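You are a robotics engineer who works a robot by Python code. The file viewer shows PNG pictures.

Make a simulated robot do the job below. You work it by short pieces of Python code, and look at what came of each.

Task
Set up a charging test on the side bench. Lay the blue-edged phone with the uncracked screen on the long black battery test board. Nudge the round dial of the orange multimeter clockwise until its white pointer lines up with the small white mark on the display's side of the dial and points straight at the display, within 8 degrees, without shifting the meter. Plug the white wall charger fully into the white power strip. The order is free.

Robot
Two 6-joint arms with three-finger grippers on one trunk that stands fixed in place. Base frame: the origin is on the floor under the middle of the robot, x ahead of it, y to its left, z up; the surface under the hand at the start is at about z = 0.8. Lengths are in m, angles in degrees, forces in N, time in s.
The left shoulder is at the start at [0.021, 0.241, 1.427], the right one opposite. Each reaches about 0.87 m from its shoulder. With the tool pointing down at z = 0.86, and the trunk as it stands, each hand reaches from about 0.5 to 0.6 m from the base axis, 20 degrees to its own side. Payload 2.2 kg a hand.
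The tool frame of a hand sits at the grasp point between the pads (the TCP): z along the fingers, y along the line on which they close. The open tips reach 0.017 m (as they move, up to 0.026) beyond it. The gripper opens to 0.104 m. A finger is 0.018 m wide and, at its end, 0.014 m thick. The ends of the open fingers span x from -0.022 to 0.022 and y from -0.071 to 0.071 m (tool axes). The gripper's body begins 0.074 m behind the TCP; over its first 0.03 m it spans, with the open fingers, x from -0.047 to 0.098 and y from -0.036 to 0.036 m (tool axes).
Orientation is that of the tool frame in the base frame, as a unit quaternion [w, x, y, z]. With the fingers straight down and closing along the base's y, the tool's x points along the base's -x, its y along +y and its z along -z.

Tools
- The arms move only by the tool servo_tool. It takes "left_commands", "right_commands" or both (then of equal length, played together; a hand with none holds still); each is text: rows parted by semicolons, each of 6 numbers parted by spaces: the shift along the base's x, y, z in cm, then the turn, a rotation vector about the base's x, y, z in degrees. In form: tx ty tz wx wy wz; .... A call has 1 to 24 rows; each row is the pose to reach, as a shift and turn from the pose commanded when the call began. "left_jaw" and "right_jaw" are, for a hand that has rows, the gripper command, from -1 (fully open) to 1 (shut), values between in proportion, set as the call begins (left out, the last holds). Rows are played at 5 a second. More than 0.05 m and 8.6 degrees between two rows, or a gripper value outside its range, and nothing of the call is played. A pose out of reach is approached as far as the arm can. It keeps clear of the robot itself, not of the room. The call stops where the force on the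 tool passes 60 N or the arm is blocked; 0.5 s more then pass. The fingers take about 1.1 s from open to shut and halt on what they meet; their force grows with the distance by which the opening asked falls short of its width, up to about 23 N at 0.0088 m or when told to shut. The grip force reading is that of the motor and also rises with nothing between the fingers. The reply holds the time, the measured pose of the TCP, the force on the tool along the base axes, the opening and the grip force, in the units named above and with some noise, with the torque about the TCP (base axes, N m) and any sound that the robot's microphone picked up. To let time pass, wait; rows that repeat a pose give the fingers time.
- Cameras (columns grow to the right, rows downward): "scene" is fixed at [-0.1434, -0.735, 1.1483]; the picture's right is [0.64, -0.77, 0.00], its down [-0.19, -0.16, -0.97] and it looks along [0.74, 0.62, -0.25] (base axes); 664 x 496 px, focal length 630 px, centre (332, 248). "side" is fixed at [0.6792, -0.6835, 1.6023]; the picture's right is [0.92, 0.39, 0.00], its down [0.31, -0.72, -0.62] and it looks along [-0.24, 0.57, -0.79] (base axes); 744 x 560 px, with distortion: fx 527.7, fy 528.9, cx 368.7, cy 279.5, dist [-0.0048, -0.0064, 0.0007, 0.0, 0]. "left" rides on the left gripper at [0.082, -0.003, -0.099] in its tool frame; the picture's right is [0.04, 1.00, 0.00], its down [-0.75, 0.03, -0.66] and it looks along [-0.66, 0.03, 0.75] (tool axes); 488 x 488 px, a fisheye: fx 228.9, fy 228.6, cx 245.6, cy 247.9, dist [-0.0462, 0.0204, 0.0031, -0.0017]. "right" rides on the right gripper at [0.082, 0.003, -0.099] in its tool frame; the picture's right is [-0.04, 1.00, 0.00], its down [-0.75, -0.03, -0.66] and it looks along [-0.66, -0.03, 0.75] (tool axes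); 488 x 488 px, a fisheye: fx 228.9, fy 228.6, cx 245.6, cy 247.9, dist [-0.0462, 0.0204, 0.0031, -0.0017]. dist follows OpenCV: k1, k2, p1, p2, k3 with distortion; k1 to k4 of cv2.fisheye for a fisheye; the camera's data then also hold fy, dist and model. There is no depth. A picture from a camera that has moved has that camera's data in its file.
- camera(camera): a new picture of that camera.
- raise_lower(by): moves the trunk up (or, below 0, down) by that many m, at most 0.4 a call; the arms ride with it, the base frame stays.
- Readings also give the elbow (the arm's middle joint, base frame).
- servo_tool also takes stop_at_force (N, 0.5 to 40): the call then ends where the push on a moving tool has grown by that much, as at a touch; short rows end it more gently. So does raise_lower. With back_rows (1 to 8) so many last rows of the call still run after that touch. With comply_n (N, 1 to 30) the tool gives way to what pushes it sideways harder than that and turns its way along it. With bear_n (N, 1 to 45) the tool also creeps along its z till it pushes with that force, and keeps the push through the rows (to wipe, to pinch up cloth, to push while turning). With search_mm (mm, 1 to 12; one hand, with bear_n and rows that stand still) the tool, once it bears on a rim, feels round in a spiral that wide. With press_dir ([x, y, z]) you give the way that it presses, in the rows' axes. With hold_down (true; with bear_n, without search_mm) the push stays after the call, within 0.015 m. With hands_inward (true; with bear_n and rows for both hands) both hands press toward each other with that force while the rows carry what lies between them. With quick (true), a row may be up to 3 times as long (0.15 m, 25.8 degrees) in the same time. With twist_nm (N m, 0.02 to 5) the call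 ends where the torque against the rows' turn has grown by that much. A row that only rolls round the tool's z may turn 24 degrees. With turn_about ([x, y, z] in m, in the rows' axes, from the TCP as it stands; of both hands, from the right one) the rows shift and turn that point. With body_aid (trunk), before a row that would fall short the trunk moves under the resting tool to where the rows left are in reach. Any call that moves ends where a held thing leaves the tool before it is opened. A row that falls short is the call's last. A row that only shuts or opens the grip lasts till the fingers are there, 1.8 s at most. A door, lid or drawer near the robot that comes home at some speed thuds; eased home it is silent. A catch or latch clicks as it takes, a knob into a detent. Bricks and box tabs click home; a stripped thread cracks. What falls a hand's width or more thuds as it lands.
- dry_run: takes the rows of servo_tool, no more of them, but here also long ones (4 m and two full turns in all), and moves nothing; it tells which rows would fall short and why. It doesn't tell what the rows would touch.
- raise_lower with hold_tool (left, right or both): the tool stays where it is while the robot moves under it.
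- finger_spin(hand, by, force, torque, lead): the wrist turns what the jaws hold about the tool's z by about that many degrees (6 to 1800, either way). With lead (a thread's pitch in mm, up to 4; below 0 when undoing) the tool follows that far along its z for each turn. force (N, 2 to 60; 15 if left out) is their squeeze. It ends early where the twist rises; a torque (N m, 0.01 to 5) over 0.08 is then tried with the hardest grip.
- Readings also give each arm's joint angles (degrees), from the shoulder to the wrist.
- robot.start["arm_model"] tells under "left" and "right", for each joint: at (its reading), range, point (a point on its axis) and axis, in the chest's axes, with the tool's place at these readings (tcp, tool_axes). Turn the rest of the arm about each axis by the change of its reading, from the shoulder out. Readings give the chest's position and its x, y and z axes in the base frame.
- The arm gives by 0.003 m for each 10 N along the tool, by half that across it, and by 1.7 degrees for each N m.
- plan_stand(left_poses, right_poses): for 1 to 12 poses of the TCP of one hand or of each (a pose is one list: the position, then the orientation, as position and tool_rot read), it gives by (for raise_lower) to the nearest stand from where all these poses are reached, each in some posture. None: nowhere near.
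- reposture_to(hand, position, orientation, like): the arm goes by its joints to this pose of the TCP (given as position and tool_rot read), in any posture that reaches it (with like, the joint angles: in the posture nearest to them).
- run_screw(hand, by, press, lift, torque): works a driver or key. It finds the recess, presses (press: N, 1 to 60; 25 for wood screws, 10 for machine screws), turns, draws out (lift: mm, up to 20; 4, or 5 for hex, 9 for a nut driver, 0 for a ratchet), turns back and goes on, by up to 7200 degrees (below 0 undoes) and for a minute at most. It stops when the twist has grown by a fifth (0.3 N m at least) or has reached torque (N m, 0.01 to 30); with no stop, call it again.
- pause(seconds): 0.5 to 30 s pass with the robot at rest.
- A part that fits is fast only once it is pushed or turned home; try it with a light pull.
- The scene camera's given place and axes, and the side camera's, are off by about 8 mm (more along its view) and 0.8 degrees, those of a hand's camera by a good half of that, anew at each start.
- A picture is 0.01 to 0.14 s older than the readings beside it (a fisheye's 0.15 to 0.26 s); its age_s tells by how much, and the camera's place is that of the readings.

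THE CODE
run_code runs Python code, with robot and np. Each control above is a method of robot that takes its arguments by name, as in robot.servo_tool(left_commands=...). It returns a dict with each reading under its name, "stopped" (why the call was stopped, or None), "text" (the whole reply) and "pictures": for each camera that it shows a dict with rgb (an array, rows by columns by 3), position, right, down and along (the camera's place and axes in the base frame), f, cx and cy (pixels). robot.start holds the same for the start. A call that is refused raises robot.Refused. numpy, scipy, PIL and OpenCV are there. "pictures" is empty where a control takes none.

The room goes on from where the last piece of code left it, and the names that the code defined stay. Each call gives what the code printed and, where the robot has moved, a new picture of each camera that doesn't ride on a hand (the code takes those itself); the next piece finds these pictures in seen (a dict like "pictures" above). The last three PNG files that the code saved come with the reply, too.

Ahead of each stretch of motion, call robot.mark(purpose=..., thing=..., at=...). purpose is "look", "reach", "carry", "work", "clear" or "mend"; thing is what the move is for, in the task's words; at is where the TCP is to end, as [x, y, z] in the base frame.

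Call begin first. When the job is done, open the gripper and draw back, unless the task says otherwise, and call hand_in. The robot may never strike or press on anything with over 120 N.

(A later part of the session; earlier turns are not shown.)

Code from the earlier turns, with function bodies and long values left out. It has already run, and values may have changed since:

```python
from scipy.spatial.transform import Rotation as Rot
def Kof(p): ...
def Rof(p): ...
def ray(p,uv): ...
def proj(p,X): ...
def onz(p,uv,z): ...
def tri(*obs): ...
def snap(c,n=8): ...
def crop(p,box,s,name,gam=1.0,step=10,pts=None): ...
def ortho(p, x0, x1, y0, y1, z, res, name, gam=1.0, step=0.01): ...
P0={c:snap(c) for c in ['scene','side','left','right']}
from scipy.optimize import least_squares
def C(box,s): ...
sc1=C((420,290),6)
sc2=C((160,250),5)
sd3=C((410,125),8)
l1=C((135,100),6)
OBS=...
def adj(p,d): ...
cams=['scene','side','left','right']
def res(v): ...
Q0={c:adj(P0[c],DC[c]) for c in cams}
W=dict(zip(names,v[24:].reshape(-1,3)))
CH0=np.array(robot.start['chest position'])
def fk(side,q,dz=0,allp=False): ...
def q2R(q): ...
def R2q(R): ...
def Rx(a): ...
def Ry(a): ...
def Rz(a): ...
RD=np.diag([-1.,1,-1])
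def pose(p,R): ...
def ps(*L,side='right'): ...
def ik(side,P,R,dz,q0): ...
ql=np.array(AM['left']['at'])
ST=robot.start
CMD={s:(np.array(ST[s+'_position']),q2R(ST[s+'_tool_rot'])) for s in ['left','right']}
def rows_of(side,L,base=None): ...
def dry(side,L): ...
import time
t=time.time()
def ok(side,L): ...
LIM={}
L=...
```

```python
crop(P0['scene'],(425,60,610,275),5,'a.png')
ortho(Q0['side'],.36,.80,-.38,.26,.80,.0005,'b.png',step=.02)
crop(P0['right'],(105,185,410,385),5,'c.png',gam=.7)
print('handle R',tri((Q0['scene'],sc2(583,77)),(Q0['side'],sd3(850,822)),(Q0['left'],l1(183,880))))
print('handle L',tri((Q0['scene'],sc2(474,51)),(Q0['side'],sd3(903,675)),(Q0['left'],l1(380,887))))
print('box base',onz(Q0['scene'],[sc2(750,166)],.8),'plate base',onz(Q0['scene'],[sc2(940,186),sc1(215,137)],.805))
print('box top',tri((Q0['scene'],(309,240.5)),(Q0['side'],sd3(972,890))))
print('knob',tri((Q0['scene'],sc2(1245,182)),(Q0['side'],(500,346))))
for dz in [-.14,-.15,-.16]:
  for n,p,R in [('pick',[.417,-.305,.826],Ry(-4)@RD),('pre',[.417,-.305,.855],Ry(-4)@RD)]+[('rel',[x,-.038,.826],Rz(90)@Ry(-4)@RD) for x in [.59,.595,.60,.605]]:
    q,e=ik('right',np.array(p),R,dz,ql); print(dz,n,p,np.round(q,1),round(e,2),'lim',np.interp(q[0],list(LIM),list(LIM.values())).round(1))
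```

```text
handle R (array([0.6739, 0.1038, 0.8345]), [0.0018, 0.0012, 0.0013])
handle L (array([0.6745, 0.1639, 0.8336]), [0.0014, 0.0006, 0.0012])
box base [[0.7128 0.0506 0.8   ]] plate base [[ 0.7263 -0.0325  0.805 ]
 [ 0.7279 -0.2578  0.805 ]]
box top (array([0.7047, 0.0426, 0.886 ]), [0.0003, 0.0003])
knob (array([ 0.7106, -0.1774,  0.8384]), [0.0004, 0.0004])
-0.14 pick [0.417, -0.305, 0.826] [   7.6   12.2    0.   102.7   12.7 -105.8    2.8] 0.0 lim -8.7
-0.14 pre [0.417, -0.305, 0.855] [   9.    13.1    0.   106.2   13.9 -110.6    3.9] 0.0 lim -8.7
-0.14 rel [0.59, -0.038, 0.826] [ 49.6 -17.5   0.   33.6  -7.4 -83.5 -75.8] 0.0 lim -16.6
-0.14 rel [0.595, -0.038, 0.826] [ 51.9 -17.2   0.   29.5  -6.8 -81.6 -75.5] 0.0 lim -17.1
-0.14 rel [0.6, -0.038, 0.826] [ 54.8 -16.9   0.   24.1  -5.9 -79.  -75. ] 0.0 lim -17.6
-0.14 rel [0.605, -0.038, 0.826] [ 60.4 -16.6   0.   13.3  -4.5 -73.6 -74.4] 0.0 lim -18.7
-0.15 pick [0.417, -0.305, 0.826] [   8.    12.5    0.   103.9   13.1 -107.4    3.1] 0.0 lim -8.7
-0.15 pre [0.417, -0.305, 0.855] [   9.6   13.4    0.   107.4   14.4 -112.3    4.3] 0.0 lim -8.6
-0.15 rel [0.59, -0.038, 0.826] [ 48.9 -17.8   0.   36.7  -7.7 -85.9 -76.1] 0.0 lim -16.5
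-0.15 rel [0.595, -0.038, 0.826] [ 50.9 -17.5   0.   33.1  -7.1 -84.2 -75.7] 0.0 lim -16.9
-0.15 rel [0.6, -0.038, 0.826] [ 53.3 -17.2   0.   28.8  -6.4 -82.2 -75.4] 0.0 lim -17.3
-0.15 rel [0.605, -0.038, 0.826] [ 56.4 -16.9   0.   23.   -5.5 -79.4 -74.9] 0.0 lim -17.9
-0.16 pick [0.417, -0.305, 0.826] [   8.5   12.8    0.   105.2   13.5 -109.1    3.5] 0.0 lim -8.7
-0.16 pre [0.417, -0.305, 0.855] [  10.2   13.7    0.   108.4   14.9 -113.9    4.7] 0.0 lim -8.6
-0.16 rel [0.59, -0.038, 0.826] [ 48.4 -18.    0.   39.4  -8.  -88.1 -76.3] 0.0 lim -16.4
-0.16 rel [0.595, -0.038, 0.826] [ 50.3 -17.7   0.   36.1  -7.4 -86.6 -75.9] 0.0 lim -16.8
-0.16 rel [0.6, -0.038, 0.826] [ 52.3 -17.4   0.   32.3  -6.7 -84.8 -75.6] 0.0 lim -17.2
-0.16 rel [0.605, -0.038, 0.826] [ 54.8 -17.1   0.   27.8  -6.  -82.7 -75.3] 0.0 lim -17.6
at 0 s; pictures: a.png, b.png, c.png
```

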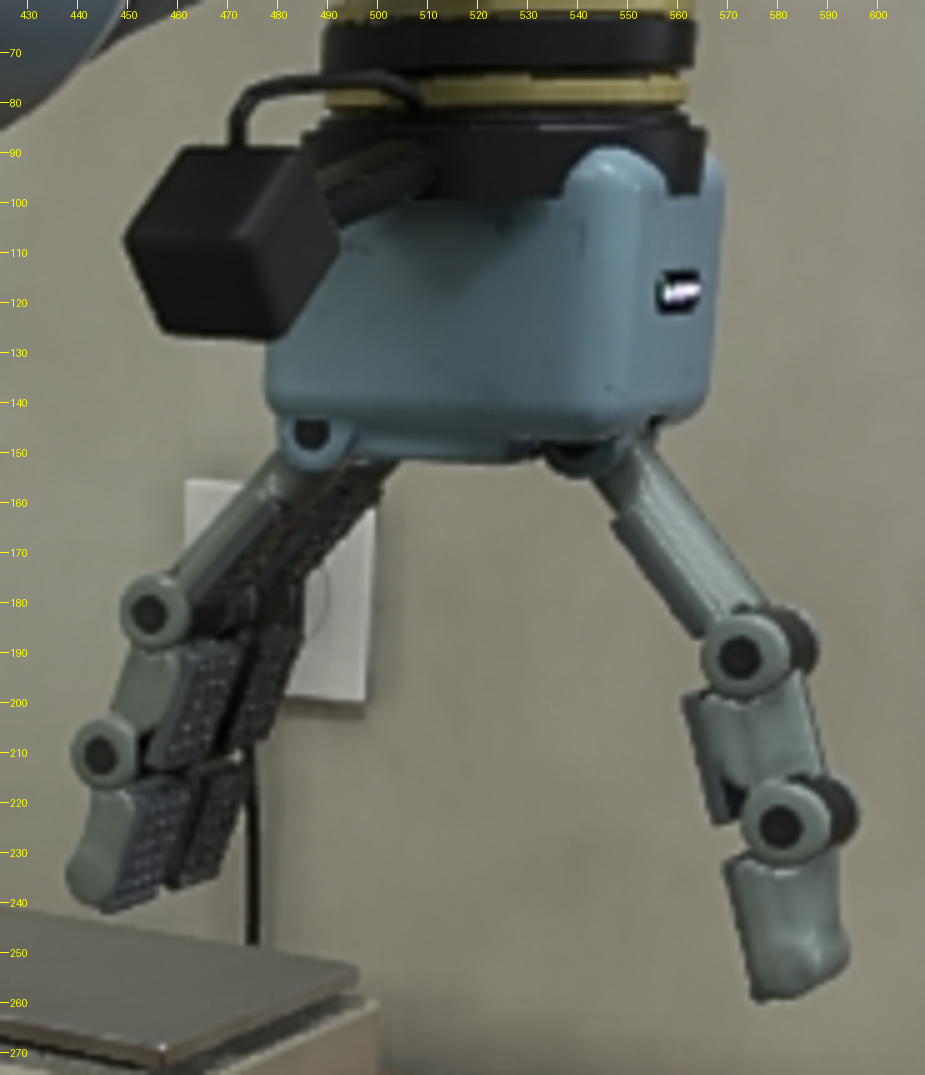

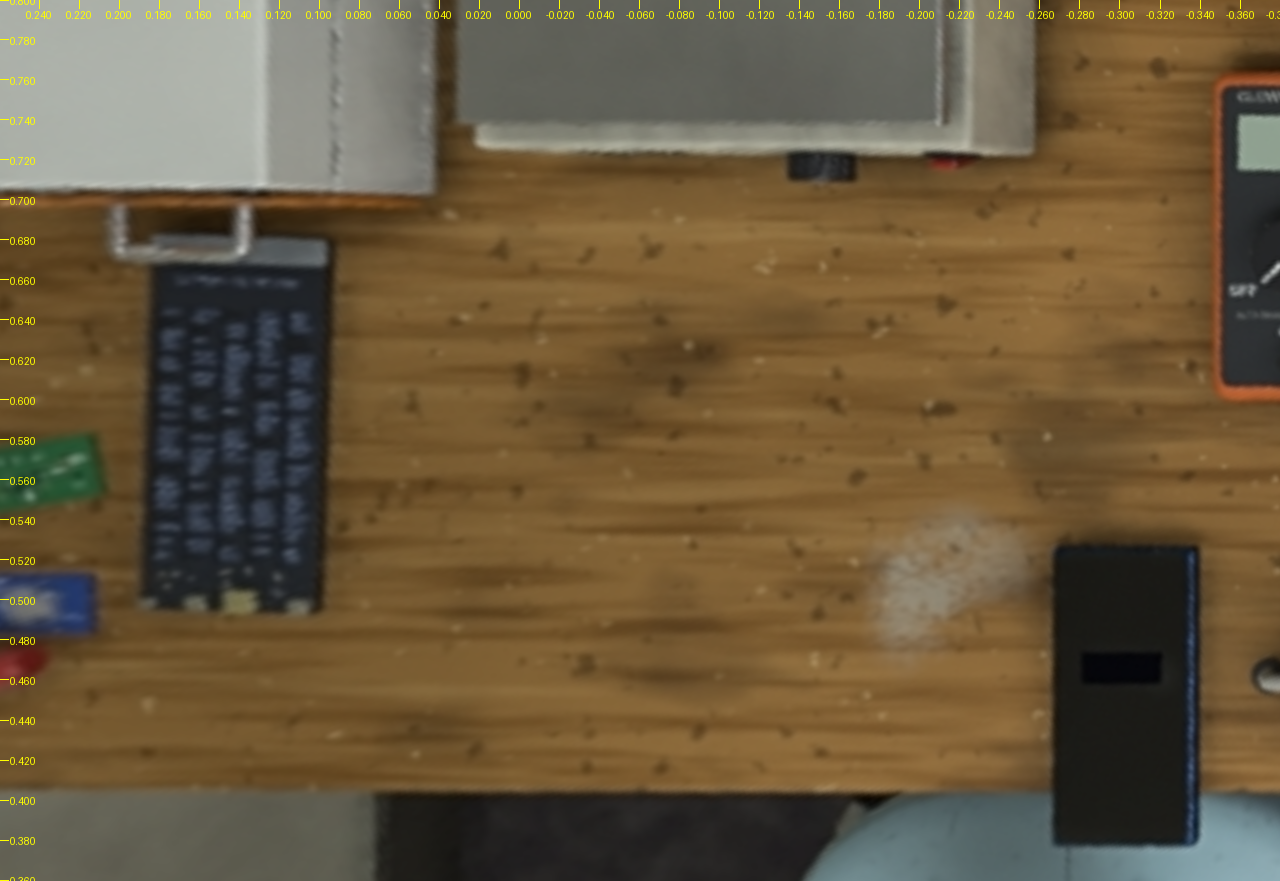

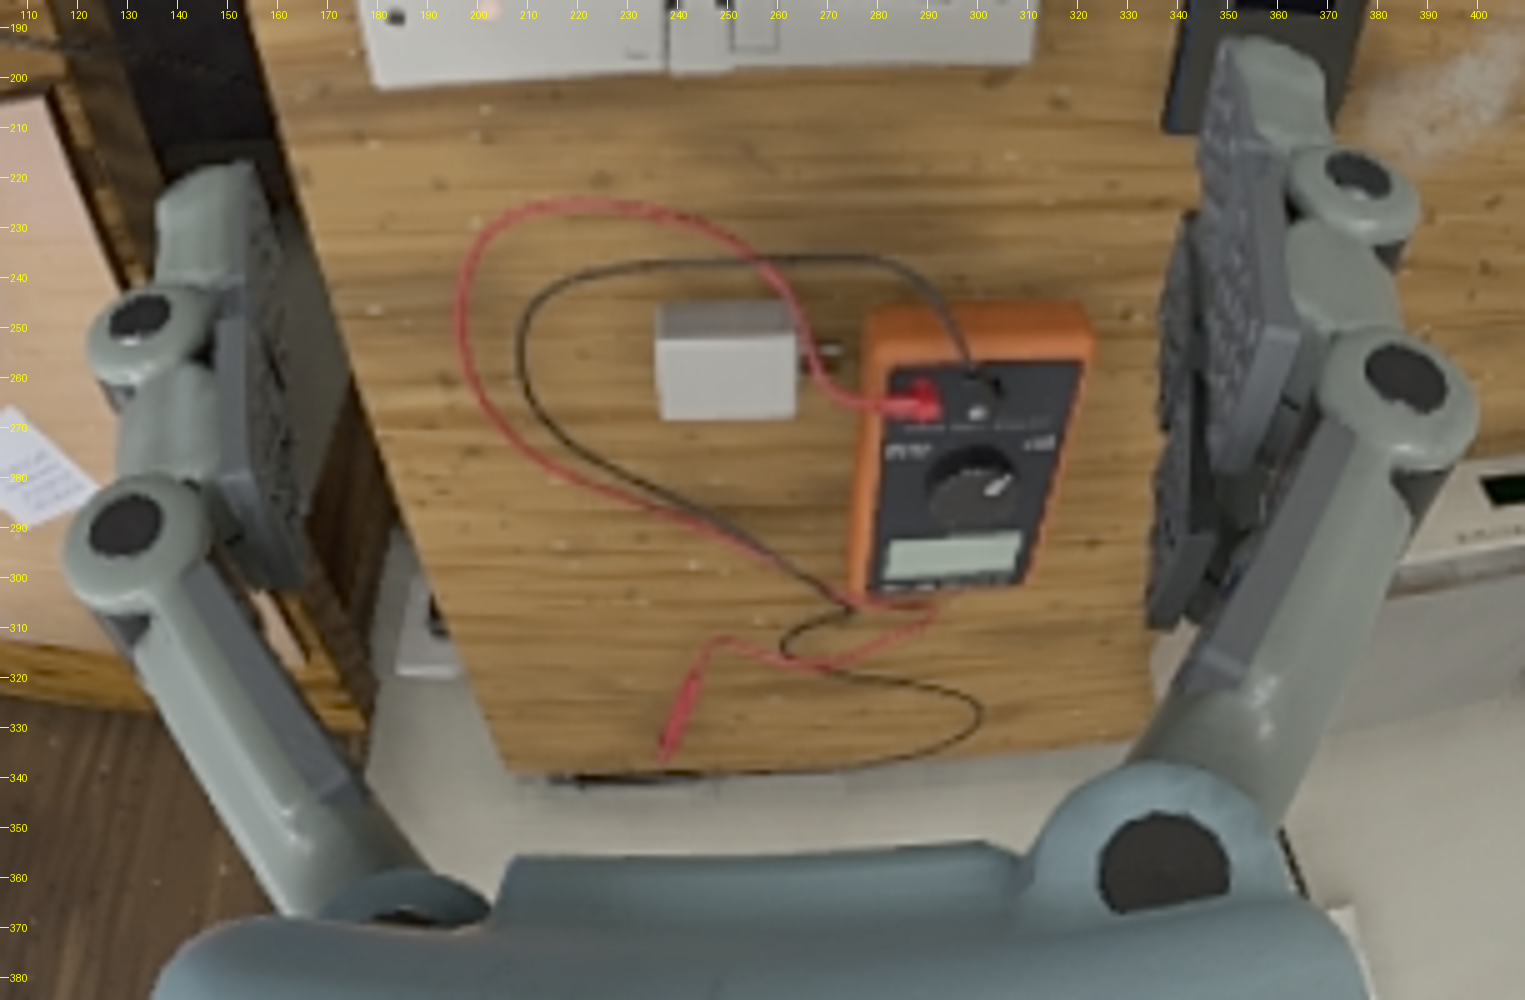

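```python
from scipy.interpolate import PchipInterpolator
DZ=0.0
def state(n=10):
    rs=[robot.camera(camera='scene') for i in range(n)]
    out={}
    for s in ['left','right']:
        out[s]=(np.mean([r[s+'_position'] for r in rs],0),Rot.from_matrix([q2R(r[s+'_tool_rot']) for r in rs]).mean().as_matrix())
        out[s+'F']=np.mean([r[s+'_contact_force'] for r in rs],0); out[s+'M']=np.mean([r[s+'_moment'] for r in rs],0)
        out[s+'q']=np.array(rs[-1][s+'_joint angles']); out[s+'gap']=np.mean([r[s+'_finger_gap'] for r in rs])
    out['dz']=np.mean([r['chest position'][2] for r in rs])-CH0[2]
    return out
def sync(sides=('left','right')):
    global DZ
    s=state()
    for k in sides: CMD[k]=s[k]
    DZ=s['dz']; return s
def path(start,wps,n=None,v=.032,w=6.5,ease=(.25,.3)):
    Ls=[start]+[(np.array(p,float),R) for p,R in wps]
    d=[max(np.linalg.norm(b[0]-a[0])/v,np.degrees(Rot.from_matrix(b[1]@a[1].T).magnitude())/w,1e-3) for a,b in zip(Ls,Ls[1:])]
    s=np.r_[0,np.cumsum(d)]
    qs=[Rot.from_matrix(R).as_quat() for p,R in Ls]
    for i in range(1,len(qs)):
        if qs[i]@qs[i-1]<0: qs[i]=-qs[i]
    fp=PchipInterpolator(s,[p for p,R in Ls]); fq=PchipInterpolator(s,qs)
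    u=np.linspace(0,s[-1],400); pp=fp(u); rr=Rot.from_quat(fq(u))
    ds=np.maximum(np.linalg.norm(np.diff(pp,axis=0),axis=1)/v,np.degrees((rr[1:]*rr[:-1].inv()).magnitude())/w)+1e-9
    a=np.r_[0,np.cumsum(ds)]
    t=np.linspace(0,1,400); vel=np.minimum(1,np.minimum((t+1e-6)/max(ease[0],1e-6),(1-t+1e-6)/max(ease[1],1e-6))); c=np.cumsum(vel); c=(c-c[0])/(c[-1]-c[0])
    if n is None: n=max(2,int(np.ceil(a[-1]/vel.mean())))
    uu=np.interp(np.interp(np.arange(1,n+1)/n,t,c)*a[-1],a,u)
    return [(fp(x),Rot.from_quat(fq(x)).as_matrix()) for x in uu]
def jaw(g): return float(np.clip(1-2*g/.104,-1,1))
def go(right=None,left=None,**kw):
    a={}
    if right: a['right_commands']=rows_of('right',right)
    if left: a['left_commands']=rows_of('left',left)
    r=robot.servo_tool(**a,**kw)
    if right: CMD['right']=right[-1]
    if left: CMD['left']=left[-1]
    if r['stopped']: sync([k for k,x in [('right',right),('left',left)] if x])
    show(r,[k for k,x in [('right',right),('left',left)] if x]); return r
def show(r,sides=('left','right')):
    for l in r['text'].split('\n'):
        if l.startswith(('chest axes','trunk travel')) or 'elbow:' in l: continue
        if any(l.startswith(s+'_') for s in ('left','right') if s not in sides): continue
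        print(l)
    print('stopped:',r['stopped'])
s=sync(); print(s)
RP=Ry(-3)@RD
PH=np.array([.4537,-.3048])
pre=np.array([PH[0]-.035-.0012,PH[1],.858])
L=path(CMD['right'],[(pre+[0,-.02,.05],RP),(pre,RP)])
print(len(L),dry('right',L))
robot.mark(purpose='reach',thing='blue-edged phone',at=[float(pre[0]),float(pre[1]),.825])
r=go(right=L,right_jaw=jaw(.088))
P1={c:snap(c) for c in ['scene','side','right']}; s1=state(); print(s1['right'],s1['dz'])
crop(P1['right'],(60,60,430,400),3,'a.png',gam=.8,step=20)
crop(P1['scene'],(290,260,460,430),7,'b.png',gam=.8)
crop(P1['side'],(250,290,400,420),7,'c.png',gam=.8)
```

```text
Traceback (most recent call last):
  File "code12", line 49, in <module>
    s=sync(); print(s)
  File "code12", line 15, in sync
    s=state()
  File "code12", line 8, in state
    out[s]=(np.mean([r[s+'_position'] for r in rs],0),Rot.from_matrix([q2R(r[s+'_tool_rot']) for r in rs]).mean().as_matrix())
                     ~^^^^^^^^^^^^^^^
KeyError: 'left_position'
at 0 s; pictures: none, as the robot has not moved
```

```python
r=robot.camera(camera='right'); print(r.keys(), r['text'])
r=robot.dry_run(right_commands='0 0 0 0 0 0'); print(r.keys())
for c in ['left','right']:
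    A=[robot.camera(camera=c)['pictures'][c] for i in range(30)]
    print(c,np.mean([a['position'] for a in A],0),np.std([a['position'] for a in A],0),'\n',np.mean([Rof(a) for a in A],0),np.std([a['right'] for a in A],0))
print(robot.start['left_tool_rot'],robot.start['right_tool_rot'])
```

```text
dict_keys(['stopped', 'text', 'taken', 'pictures']) taken
dict_keys(['stopped', 'text', 'every row is in reach', 'pictures'])
left [0.4189 0.2379 1.1278] [0. 0. 0.] 
 [[-0.0401  0.7538  0.6559]
 [ 0.9992  0.0308  0.0258]
 [-0.0008  0.6563 -0.7545]] [0. 0. 0.]
right [ 0.3218 -0.4914  1.1285] [0. 0. 0.] 
 [[ 0.0386  0.7536  0.6562]
 [ 0.9992 -0.0286 -0.0259]
 [-0.0007  0.6567 -0.7542]] [0. 0. 0.]
[0.0, 0.0, 1.0, 0.0] [0.001, 0.0, 1.0, 0.0]
at 0 s; pictures: scene, side
```

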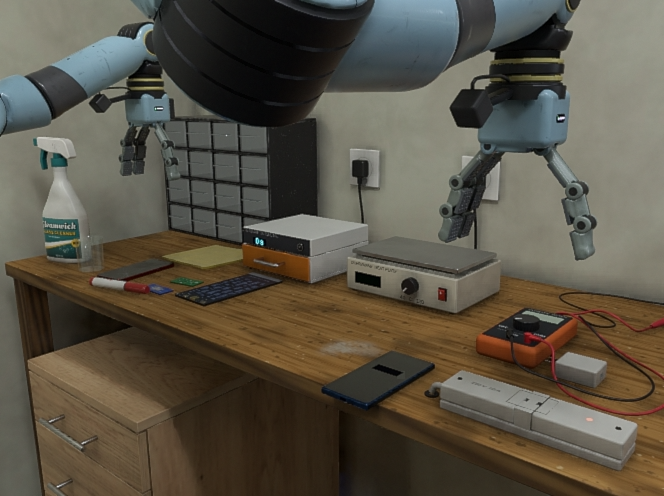

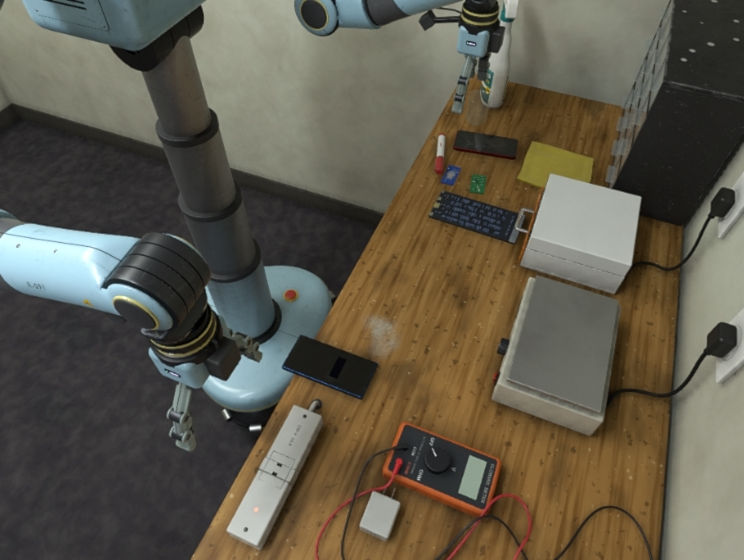

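```python
LAST=robot.start
CAMT={'left':np.array([.082,-.0033,-.099]),'right':np.array([.082,.003,-.099])}
CAMR={c:RD.T@Rof(P0[c]) for c in ['left','right']}
def camtool(side,p=None):
    p=p or robot.camera(camera=side)['pictures'][side]
    R=Rot.from_matrix(Rof(p)@CAMR[side].T).as_matrix(); return p['position']-R@CAMT[side],R
def state():
    r=LAST; out={'dz':r['chest position'][2]-CH0[2]}
    for s in ['left','right']:
        a=np.array(r[s+'_position']); b=camtool(s)[0]
        out[s]=((a+b)/2,q2R(r[s+'_tool_rot'])); out[s+'q']=np.array(r[s+'_joint angles'])
    return out
def go(right=None,left=None,**kw):
    global LAST
    a={}
    if right: a['right_commands']=rows_of('right',right)
    if left: a['left_commands']=rows_of('left',left)
    r=robot.servo_tool(**a,**kw); LAST=r
    if right: CMD['right']=right[-1]
    if left: CMD['left']=left[-1]
    sd=[k for k,x in [('right',right),('left',left)] if x]
    show(r,sd)
    for k in sd: print(k,'cmd',CMD[k][0],'camtool',camtool(k)[0],'roterr',np.degrees(Rot.from_matrix(q2R(r[k+'_tool_rot'])@CMD[k][1].T).as_rotvec()).round(2))
    if r['stopped']: sync(sd)
    return r
CMD['right']=(np.array([.4034,-.4939,1.0296]),RD); CMD['left']=(np.array([.5012,.2411,1.0286]),RD)
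RP=Ry(-3)@RD
PH=np.array([.4537,-.3048])
pre=np.array([PH[0]-.035-.0012,PH[1],.856])
L=path(CMD['right'],[(pre+[0,-.02,.05],RP),(pre,RP)])
print(len(L),dry('right',L))
robot.mark(purpose='reach',thing='blue-edged phone',at=[float(pre[0]),float(pre[1]),.825])
r=go(right=L,right_jaw=jaw(.088))
P1={c:snap(c) for c in ['scene','side','right']}; s1=state()
crop(P1['right'],(60,60,430,400),3,'a.png',gam=.8,step=20)
crop(P1['scene'],(290,260,460,430),7,'b.png',gam=.8)
crop(P1['side'],(250,290,400,420),7,'c.png',gam=.8)
```

```text
12 every row is in reach
time_s: 2.8
right_position: [0.4178, -0.3047, 0.8552]
right_tool_rot: [0.026, 0.001, 1.0, -0.001]
right_contact_force: [0.1, -0.2, -0.6]
right_moment: [0.01, -0.01, 0.01]
right_finger_gap: 0.0881
right_grasp_force: 0.1
right_joint angles: [6.6, 9.0, 0.0, 84.2, 8.9, -87.6, -0.9]
right joints allow a turn about the tool's z of: [170.0, -170.0]
chest position: [0.0012, 0.0005, 1.4271]
stopped: None
right cmd [ 0.4175 -0.3048  0.856 ] camtool [ 0.4168 -0.3039  0.8557] roterr [-0.11  0.02 -0.12]
at 3 s; pictures: scene, side, a.png, b.png, c.png
```

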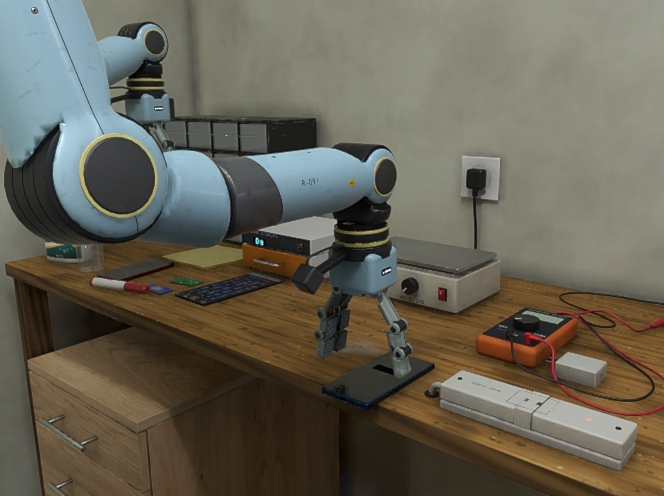

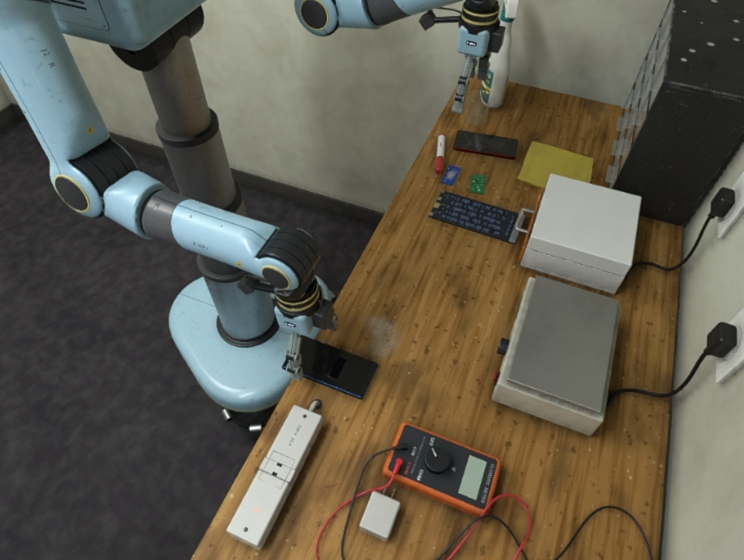

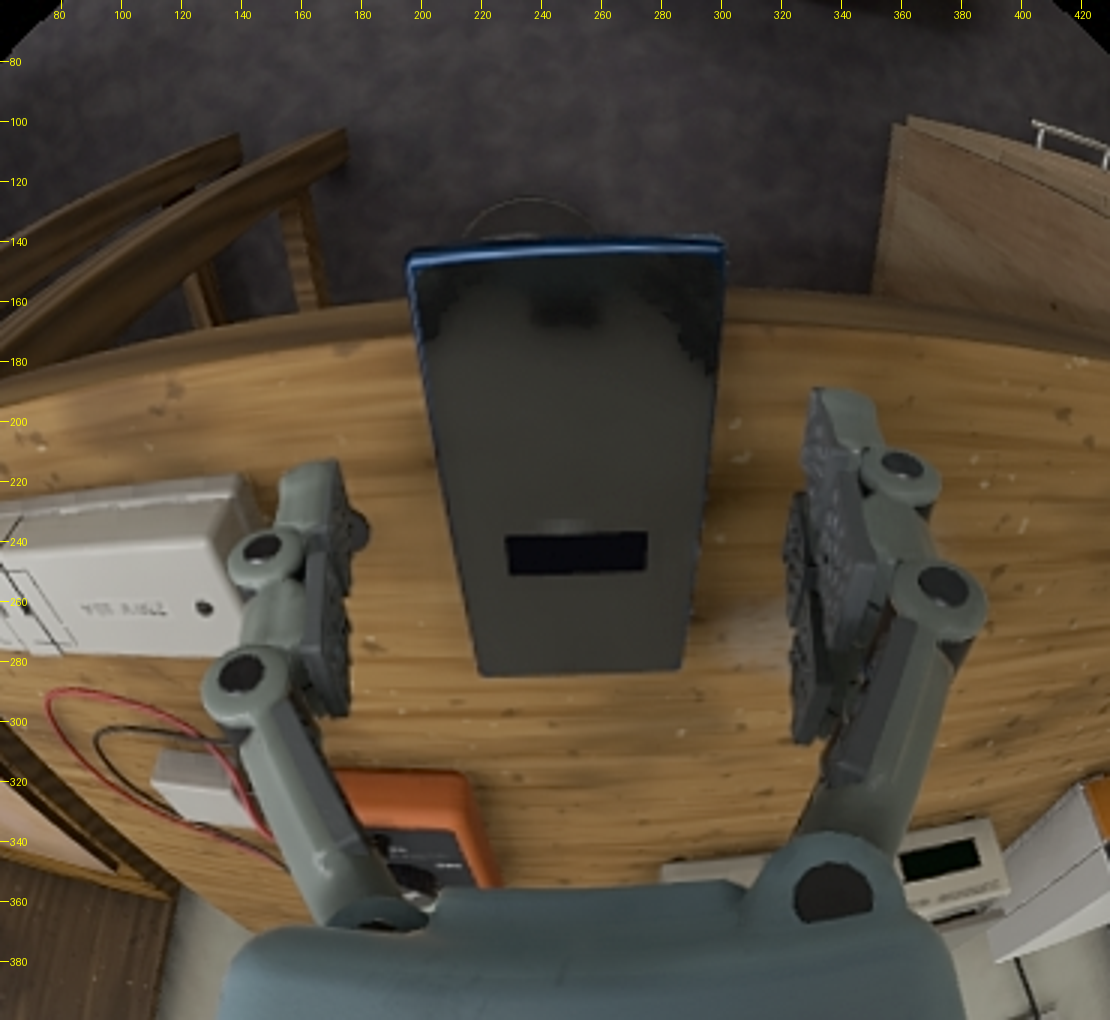

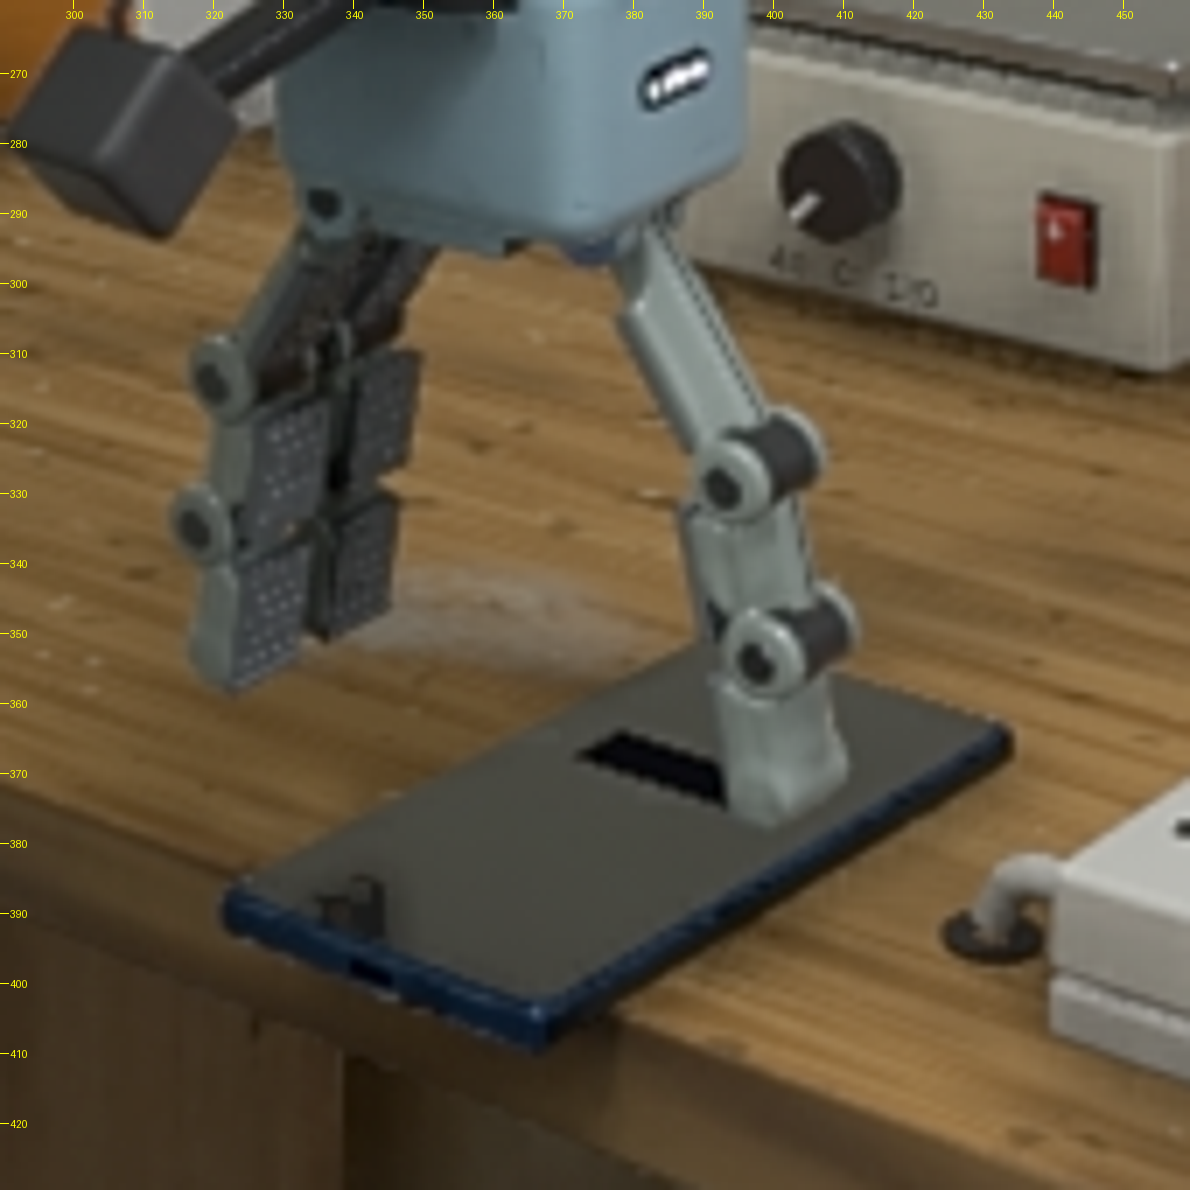

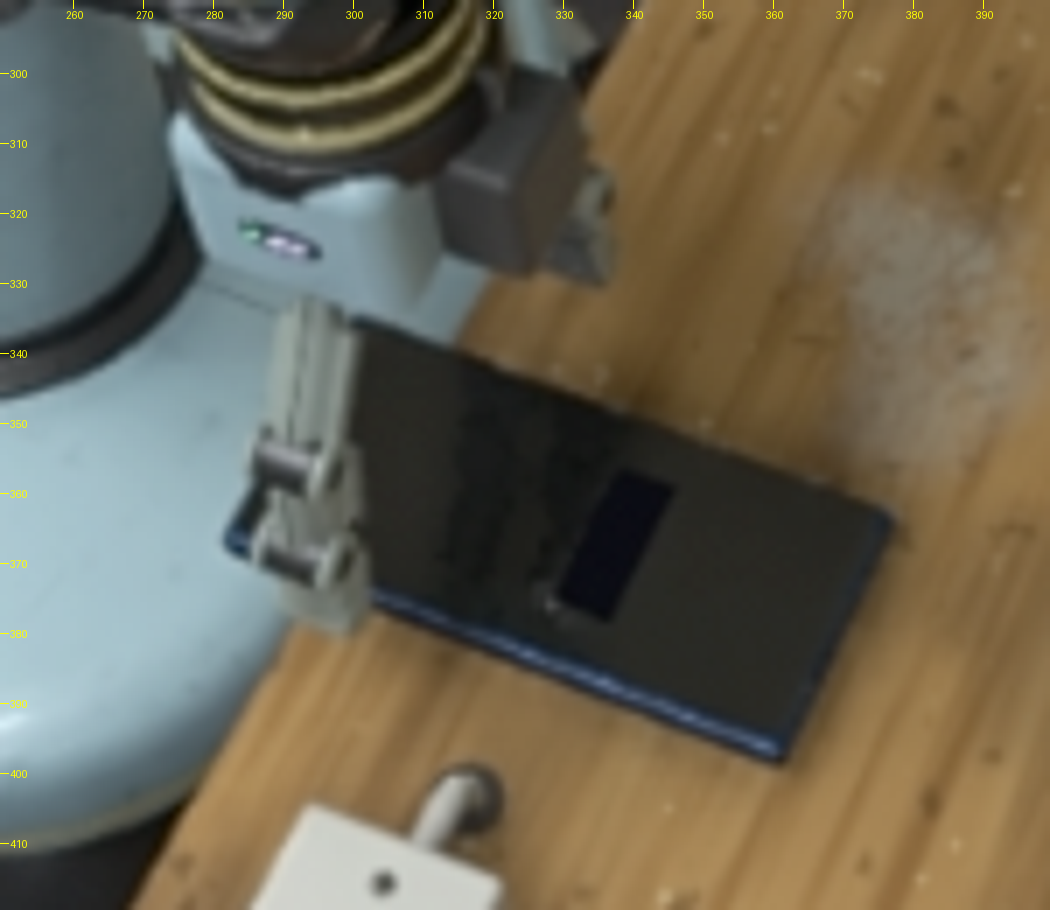

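```python
VIEWS={'scene':('scene',P0['scene']),'side':('side',P0['side']),'left':('left',P0['left']),'right':('right',P0['right']),'r1':('right',P1['right'])}
ra=C((60,60),3); sa=C((290,260),7); da=C((250,290),7); rb=C((105,185),5); sb=C((425,60),5)
for n,uv in {'rcNL':ra(647,531),'rcFL':ra(645,573),'rcFR':ra(509,576),'rcNR':ra(505,535),'screwL':ra(204,608),'phFL':ra(681,669),'phFR':ra(479,676),'phNR':ra(408,262),'phNL':ra(722,247)}.items(): OBS[n]['r1']=uv
OBS.update({
't0d':{'scene':sb(780,826),'right':rb(141,318)},'t0m':{'scene':sb(739,657),'right':rb(127,523)},
'f0d':{'scene':sb(100,755),'right':rb(1357,174)},'f0m':{'scene':sb(149,613),'right':rb(1405,377)},'f0p':{'scene':sb(311,431),'right':rb(1164,874)},
'f0tip':{'scene':sb(108,913),'right':rb(1222,38)},'t0tip':{'scene':sb(755,1001),'right':rb(250,160)},
't1d':{'scene':sa(756,661),'r1':ra(261,547)},'t1m':{'scene':sa(722,488),'r1':ra(240,675)},
'f1d':{'scene':sa(193,526),'r1':ra(902,465)},'f1m':{'scene':sa(211,380),'r1':ra(942,586)},'f1p':{'scene':sa(323,201),'r1':ra(833,898)},
'f1tip':{'scene':sa(233,692),'r1':ra(812,387)},'t1tip':{'scene':sa(732,814),'r1':ra(338,459)},
})
def adjc(p,d):
    # offset in the camera's own frame
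    q=dict(p); R=Rof(p); q['position']=p['position']+R@d[:3]; R2=R@Rot.from_rotvec(d[3:]).as_matrix()
    q['right'],q['down'],q['along']=R2.T; return q
PLANES=[['screwL','screwR','led','slotL','slotR'],['phNL','phNR','phFR','phFL'],['bdNR','bdNL','bdFR','bdFL'],['rcNL','rcNR','rcFL','rcFR']]
def toolcons(D,T):
    r=[]
    for k,vw in [('0','right'),('1','r1')]:
        t=lambda n:T[vw][1].T@(D[n]-T[vw][0])
        for j in 'dm':
            a,b=t('t'+k+j),t('f'+k+j); r+=[(a[1]+b[1])/.0007,(a[2]-b[2])/.0007]
        a,b=t('t'+k+'tip'),t('f'+k+'tip'); r+=[(a[0]-.009)/.001,(b[0]-.0215)/.001,(a[1]+b[1])/.001]
        if k=='0': r+=[(a[2]-.017)/.0007,(b[2]-.017)/.0007]
    return r
EXTRA=[toolcons]
def BA():
    global CC,QV,W,TV
    names=list(OBS); vs=list(VIEWS); hv=[v for v in vs if VIEWS[v][0] in('left','right')]
    X0=[W[n] if n in W else tri(*[(VIEWS[v][1],uv) for v,uv in OBS[n].items()])[0] for n in names]
    idx={v:[i for i,n in enumerate(names) if v in OBS[n]] for v in vs}
    UV={v:np.array([OBS[names[i]][v] for i in idx[v]]) for v in vs}
    n0=24+6*len(hv)
    def un(x):
        cc={c:x[6*i:6*i+6] for i,c in enumerate(cams)}; Q={};T={}
        for v in vs:
            c,p=VIEWS[v]
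            if v in hv:
                j=24+6*hv.index(v); p=adjc(p,x[j:j+6]); T[v]=camtool(c,p)
            Q[v]=adjc(p,cc[c])
        return cc,Q,T,x[n0:].reshape(-1,3)
    def res(x):
        cc,Q,T,X=un(x); r=[]
        for i,c in enumerate(cams):
            s=1 if i<2 else .55
            r+=list(cc[c][:3]/(np.array([.005,.005,.008])*s))+list(cc[c][3:]/np.radians(.5*s))
        for j in range(len(hv)): r+=list(x[24+6*j:27+6*j]/.0005)+list(x[27+6*j:30+6*j]/np.radians(.1))
        for v in vs: r+=list(((proj(Q[v],X[idx[v]])-UV[v])/.4).ravel())
        D=dict(zip(names,X))
        for g in PLANES:
            z=np.array([D[k][2] for k in g]); r+=list((z-z.mean())/.0004)
        r.append((D['grNR'][2]-0.0015-D['spot1'][2])/.001)
        for f in EXTRA: r+=f(D,T)
        return np.array(r)
    S=least_squares(res,np.r_[np.zeros(n0),np.ravel(X0)],loss='soft_l1',x_scale=.01,max_nfev=40)
    CC,QV,TV,X=un(S.x); W=dict(zip(names,X))
    for c in cams: print(c,CC[c][:3],np.degrees(CC[c][3:]))
    for j,v in enumerate(hv): print(v,S.x[24+6*j:27+6*j],np.degrees(S.x[27+6*j:30+6*j]))
    for n in names:
        e={v:np.round(proj(QV[v],W[n])[0]-uv,1).tolist() for v,uv in OBS[n].items()}
        if np.abs(list(e.values())).max()>.9: print('big',n,e)
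BA()
for n in ['screwL','screwR','slotL','slotR','chNL','chFR','ptr','phNL','phNR','phFL','phFR','rcNL','spot1','bdNR','bdFL']: print(n,W[n])
for k,vw in [('0','right'),('1','r1')]:
    for n in ['tXd','fXd','tXm','fXm','fXp','tXtip','fXtip']:
        n=n.replace('X',k); print(n,TV[vw][1].T@(W[n]-TV[vw][0]),W[n])
```

```text
scene [-0.0036 -0.0065 -0.0122] [ 0.363  -0.3111  0.453 ]
side [ 0.0012 -0.0004 -0.0044] [-0.0552  0.2674  0.2706]
left [ 0.0017 -0.0026 -0.0048] [ 0.2254  0.1208 -0.089 ]
right [-0.0026  0.0013  0.0007] [ 0.0549 -0.0372  0.4132]
left [ 0.0001 -0.0001 -0.0001] [ 0.0243  0.0153 -0.011 ]
right [ 0.0004 -0.0001 -0.0002] [0.1874 0.0445 0.0593]
r1 [-0.0007  0.0002  0.0001] [-0.2399 -0.0335 -0.0223]
big faceNR {'scene': [-1.0, -0.1], 'right': [-0.3, 0.1], 'side': [-0.0, 0.3]}
big phNR {'scene': [-0.3, 0.3], 'right': [1.2, 0.7], 'side': [0.3, 0.1], 'r1': [-0.4, -0.0]}
big grNR {'scene': [1.0, 0.1], 'left': [0.1, -0.2], 'side': [-0.1, -0.3]}
screwL [ 0.4595 -0.4122  0.8315]
screwR [ 0.4593 -0.5888  0.8316]
slotL [ 0.4595 -0.4936  0.8315]
slotR [ 0.4592 -0.5078  0.8314]
chNL [ 0.5983 -0.4719  0.8215]
chFR [ 0.641  -0.5228  0.8206]
ptr [ 0.6627 -0.3924  0.843 ]
phNL [ 0.3764 -0.2702  0.8076]
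phNR [ 0.3768 -0.3386  0.8075]
phFL [ 0.5248 -0.2698  0.8071]
phFR [ 0.5238 -0.3399  0.8076]
rcNL [ 0.4578 -0.2848  0.8086]
spot1 [ 0.4069 -0.5527  0.7991]
bdNR [0.4915 0.1009 0.804 ]
bdFL [0.6802 0.1824 0.8043]
t0d [ 0.0101 -0.0634 -0.015 ] [ 0.3932 -0.5573  1.0442]
f0d [ 0.0232  0.0634 -0.0149] [ 0.3801 -0.4305  1.0444]
t0m [ 0.0103 -0.0538 -0.0434] [ 0.3931 -0.5478  1.0727]
f0m [ 0.0232  0.054  -0.0436] [ 0.3803 -0.4399  1.073 ]
f0p [ 0.0189  0.024  -0.0785] [ 0.3846 -0.47    1.1079]
t0tip [ 0.0089 -0.061   0.0171] [ 0.3944 -0.5549  1.0122]
f0tip [0.0217 0.0609 0.0168] [ 0.3816 -0.4329  1.0126]
t1d [ 0.0104 -0.056  -0.0105] [ 0.4062 -0.3607  0.8661]
f1d [ 0.0231  0.0559 -0.0106] [ 0.3938 -0.2488  0.8652]
t1m [ 0.0099 -0.0498 -0.0401] [ 0.405  -0.3545  0.8957]
f1m [ 0.0229  0.0497 -0.04  ] [ 0.3923 -0.2549  0.8946]
f1p [ 0.0219  0.0228 -0.0793] [ 0.391  -0.2817  0.934 ]
t1tip [ 0.0089 -0.0492  0.0201] [ 0.4095 -0.3541  0.8356]
f1tip [0.0219 0.0493 0.0203] [ 0.3968 -0.2555  0.8344]
at 3 s; pictures: none, as the robot has not moved
```

```python
PH=np.array([.4505,-.3046])
g=np.array([.415,-.3047,.8258])
r=go(right=path(CMD['right'],[(g,RP)],n=4,ease=(.2,.6)))
r=go(right=[CMD['right']],right_jaw=1)
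P2={c:snap(c) for c in ['scene','side','right']}
crop(P2['right'],(60,60,430,400),3,'a.png',gam=.8,step=20)
crop(P2['scene'],(290,280,460,430),7,'b.png',gam=.8)
```

```text
time_s: 4.0
right_position: [0.4166, -0.3046, 0.8261]
right_tool_rot: [0.026, 0.001, 1.0, -0.001]
right_contact_force: [0.0, 0.3, 1.1]
right_moment: [-0.02, -0.01, -0.03]
right_finger_gap: 0.0881
right_grasp_force: 0.1
right_joint angles: [7.0, 8.4, 0.0, 78.5, 8.4, -82.2, -1.7]
right joints allow a turn about the tool's z of: [170.0, -170.0]
chest position: [0.0013, 0.0003, 1.4271]
stopped: None
right cmd [ 0.415  -0.3047  0.8258] camtool [ 0.4164 -0.3045  0.8251] roterr [-0.11  0.02 -0.12]
time_s: 5.2
right_position: [0.4165, -0.3048, 0.8258]
right_tool_rot: [0.026, 0.001, 1.0, 0.0]
right_contact_force: [0.6, -0.3, 0.1]
right_mean force: [0.08, 0.11, 0.23]
right_moment: [0.02, 0.06, 0.05]
right_finger_gap: 0.0694
right_grasp_force: 23.0
right_joint angles: [7.0, 8.4, 0.0, 78.4, 8.5, -82.2, -1.7]
right joints allow a turn about the tool's z of: [170.0, -170.0]
chest position: [0.0013, 0.0004, 1.4271]
stopped: None
right cmd [ 0.415  -0.3047  0.8258] camtool [ 0.4161 -0.3046  0.8248] roterr [ 0.    0.02 -0.11]
at 5 s; pictures: scene, side, a.png, b.png
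```

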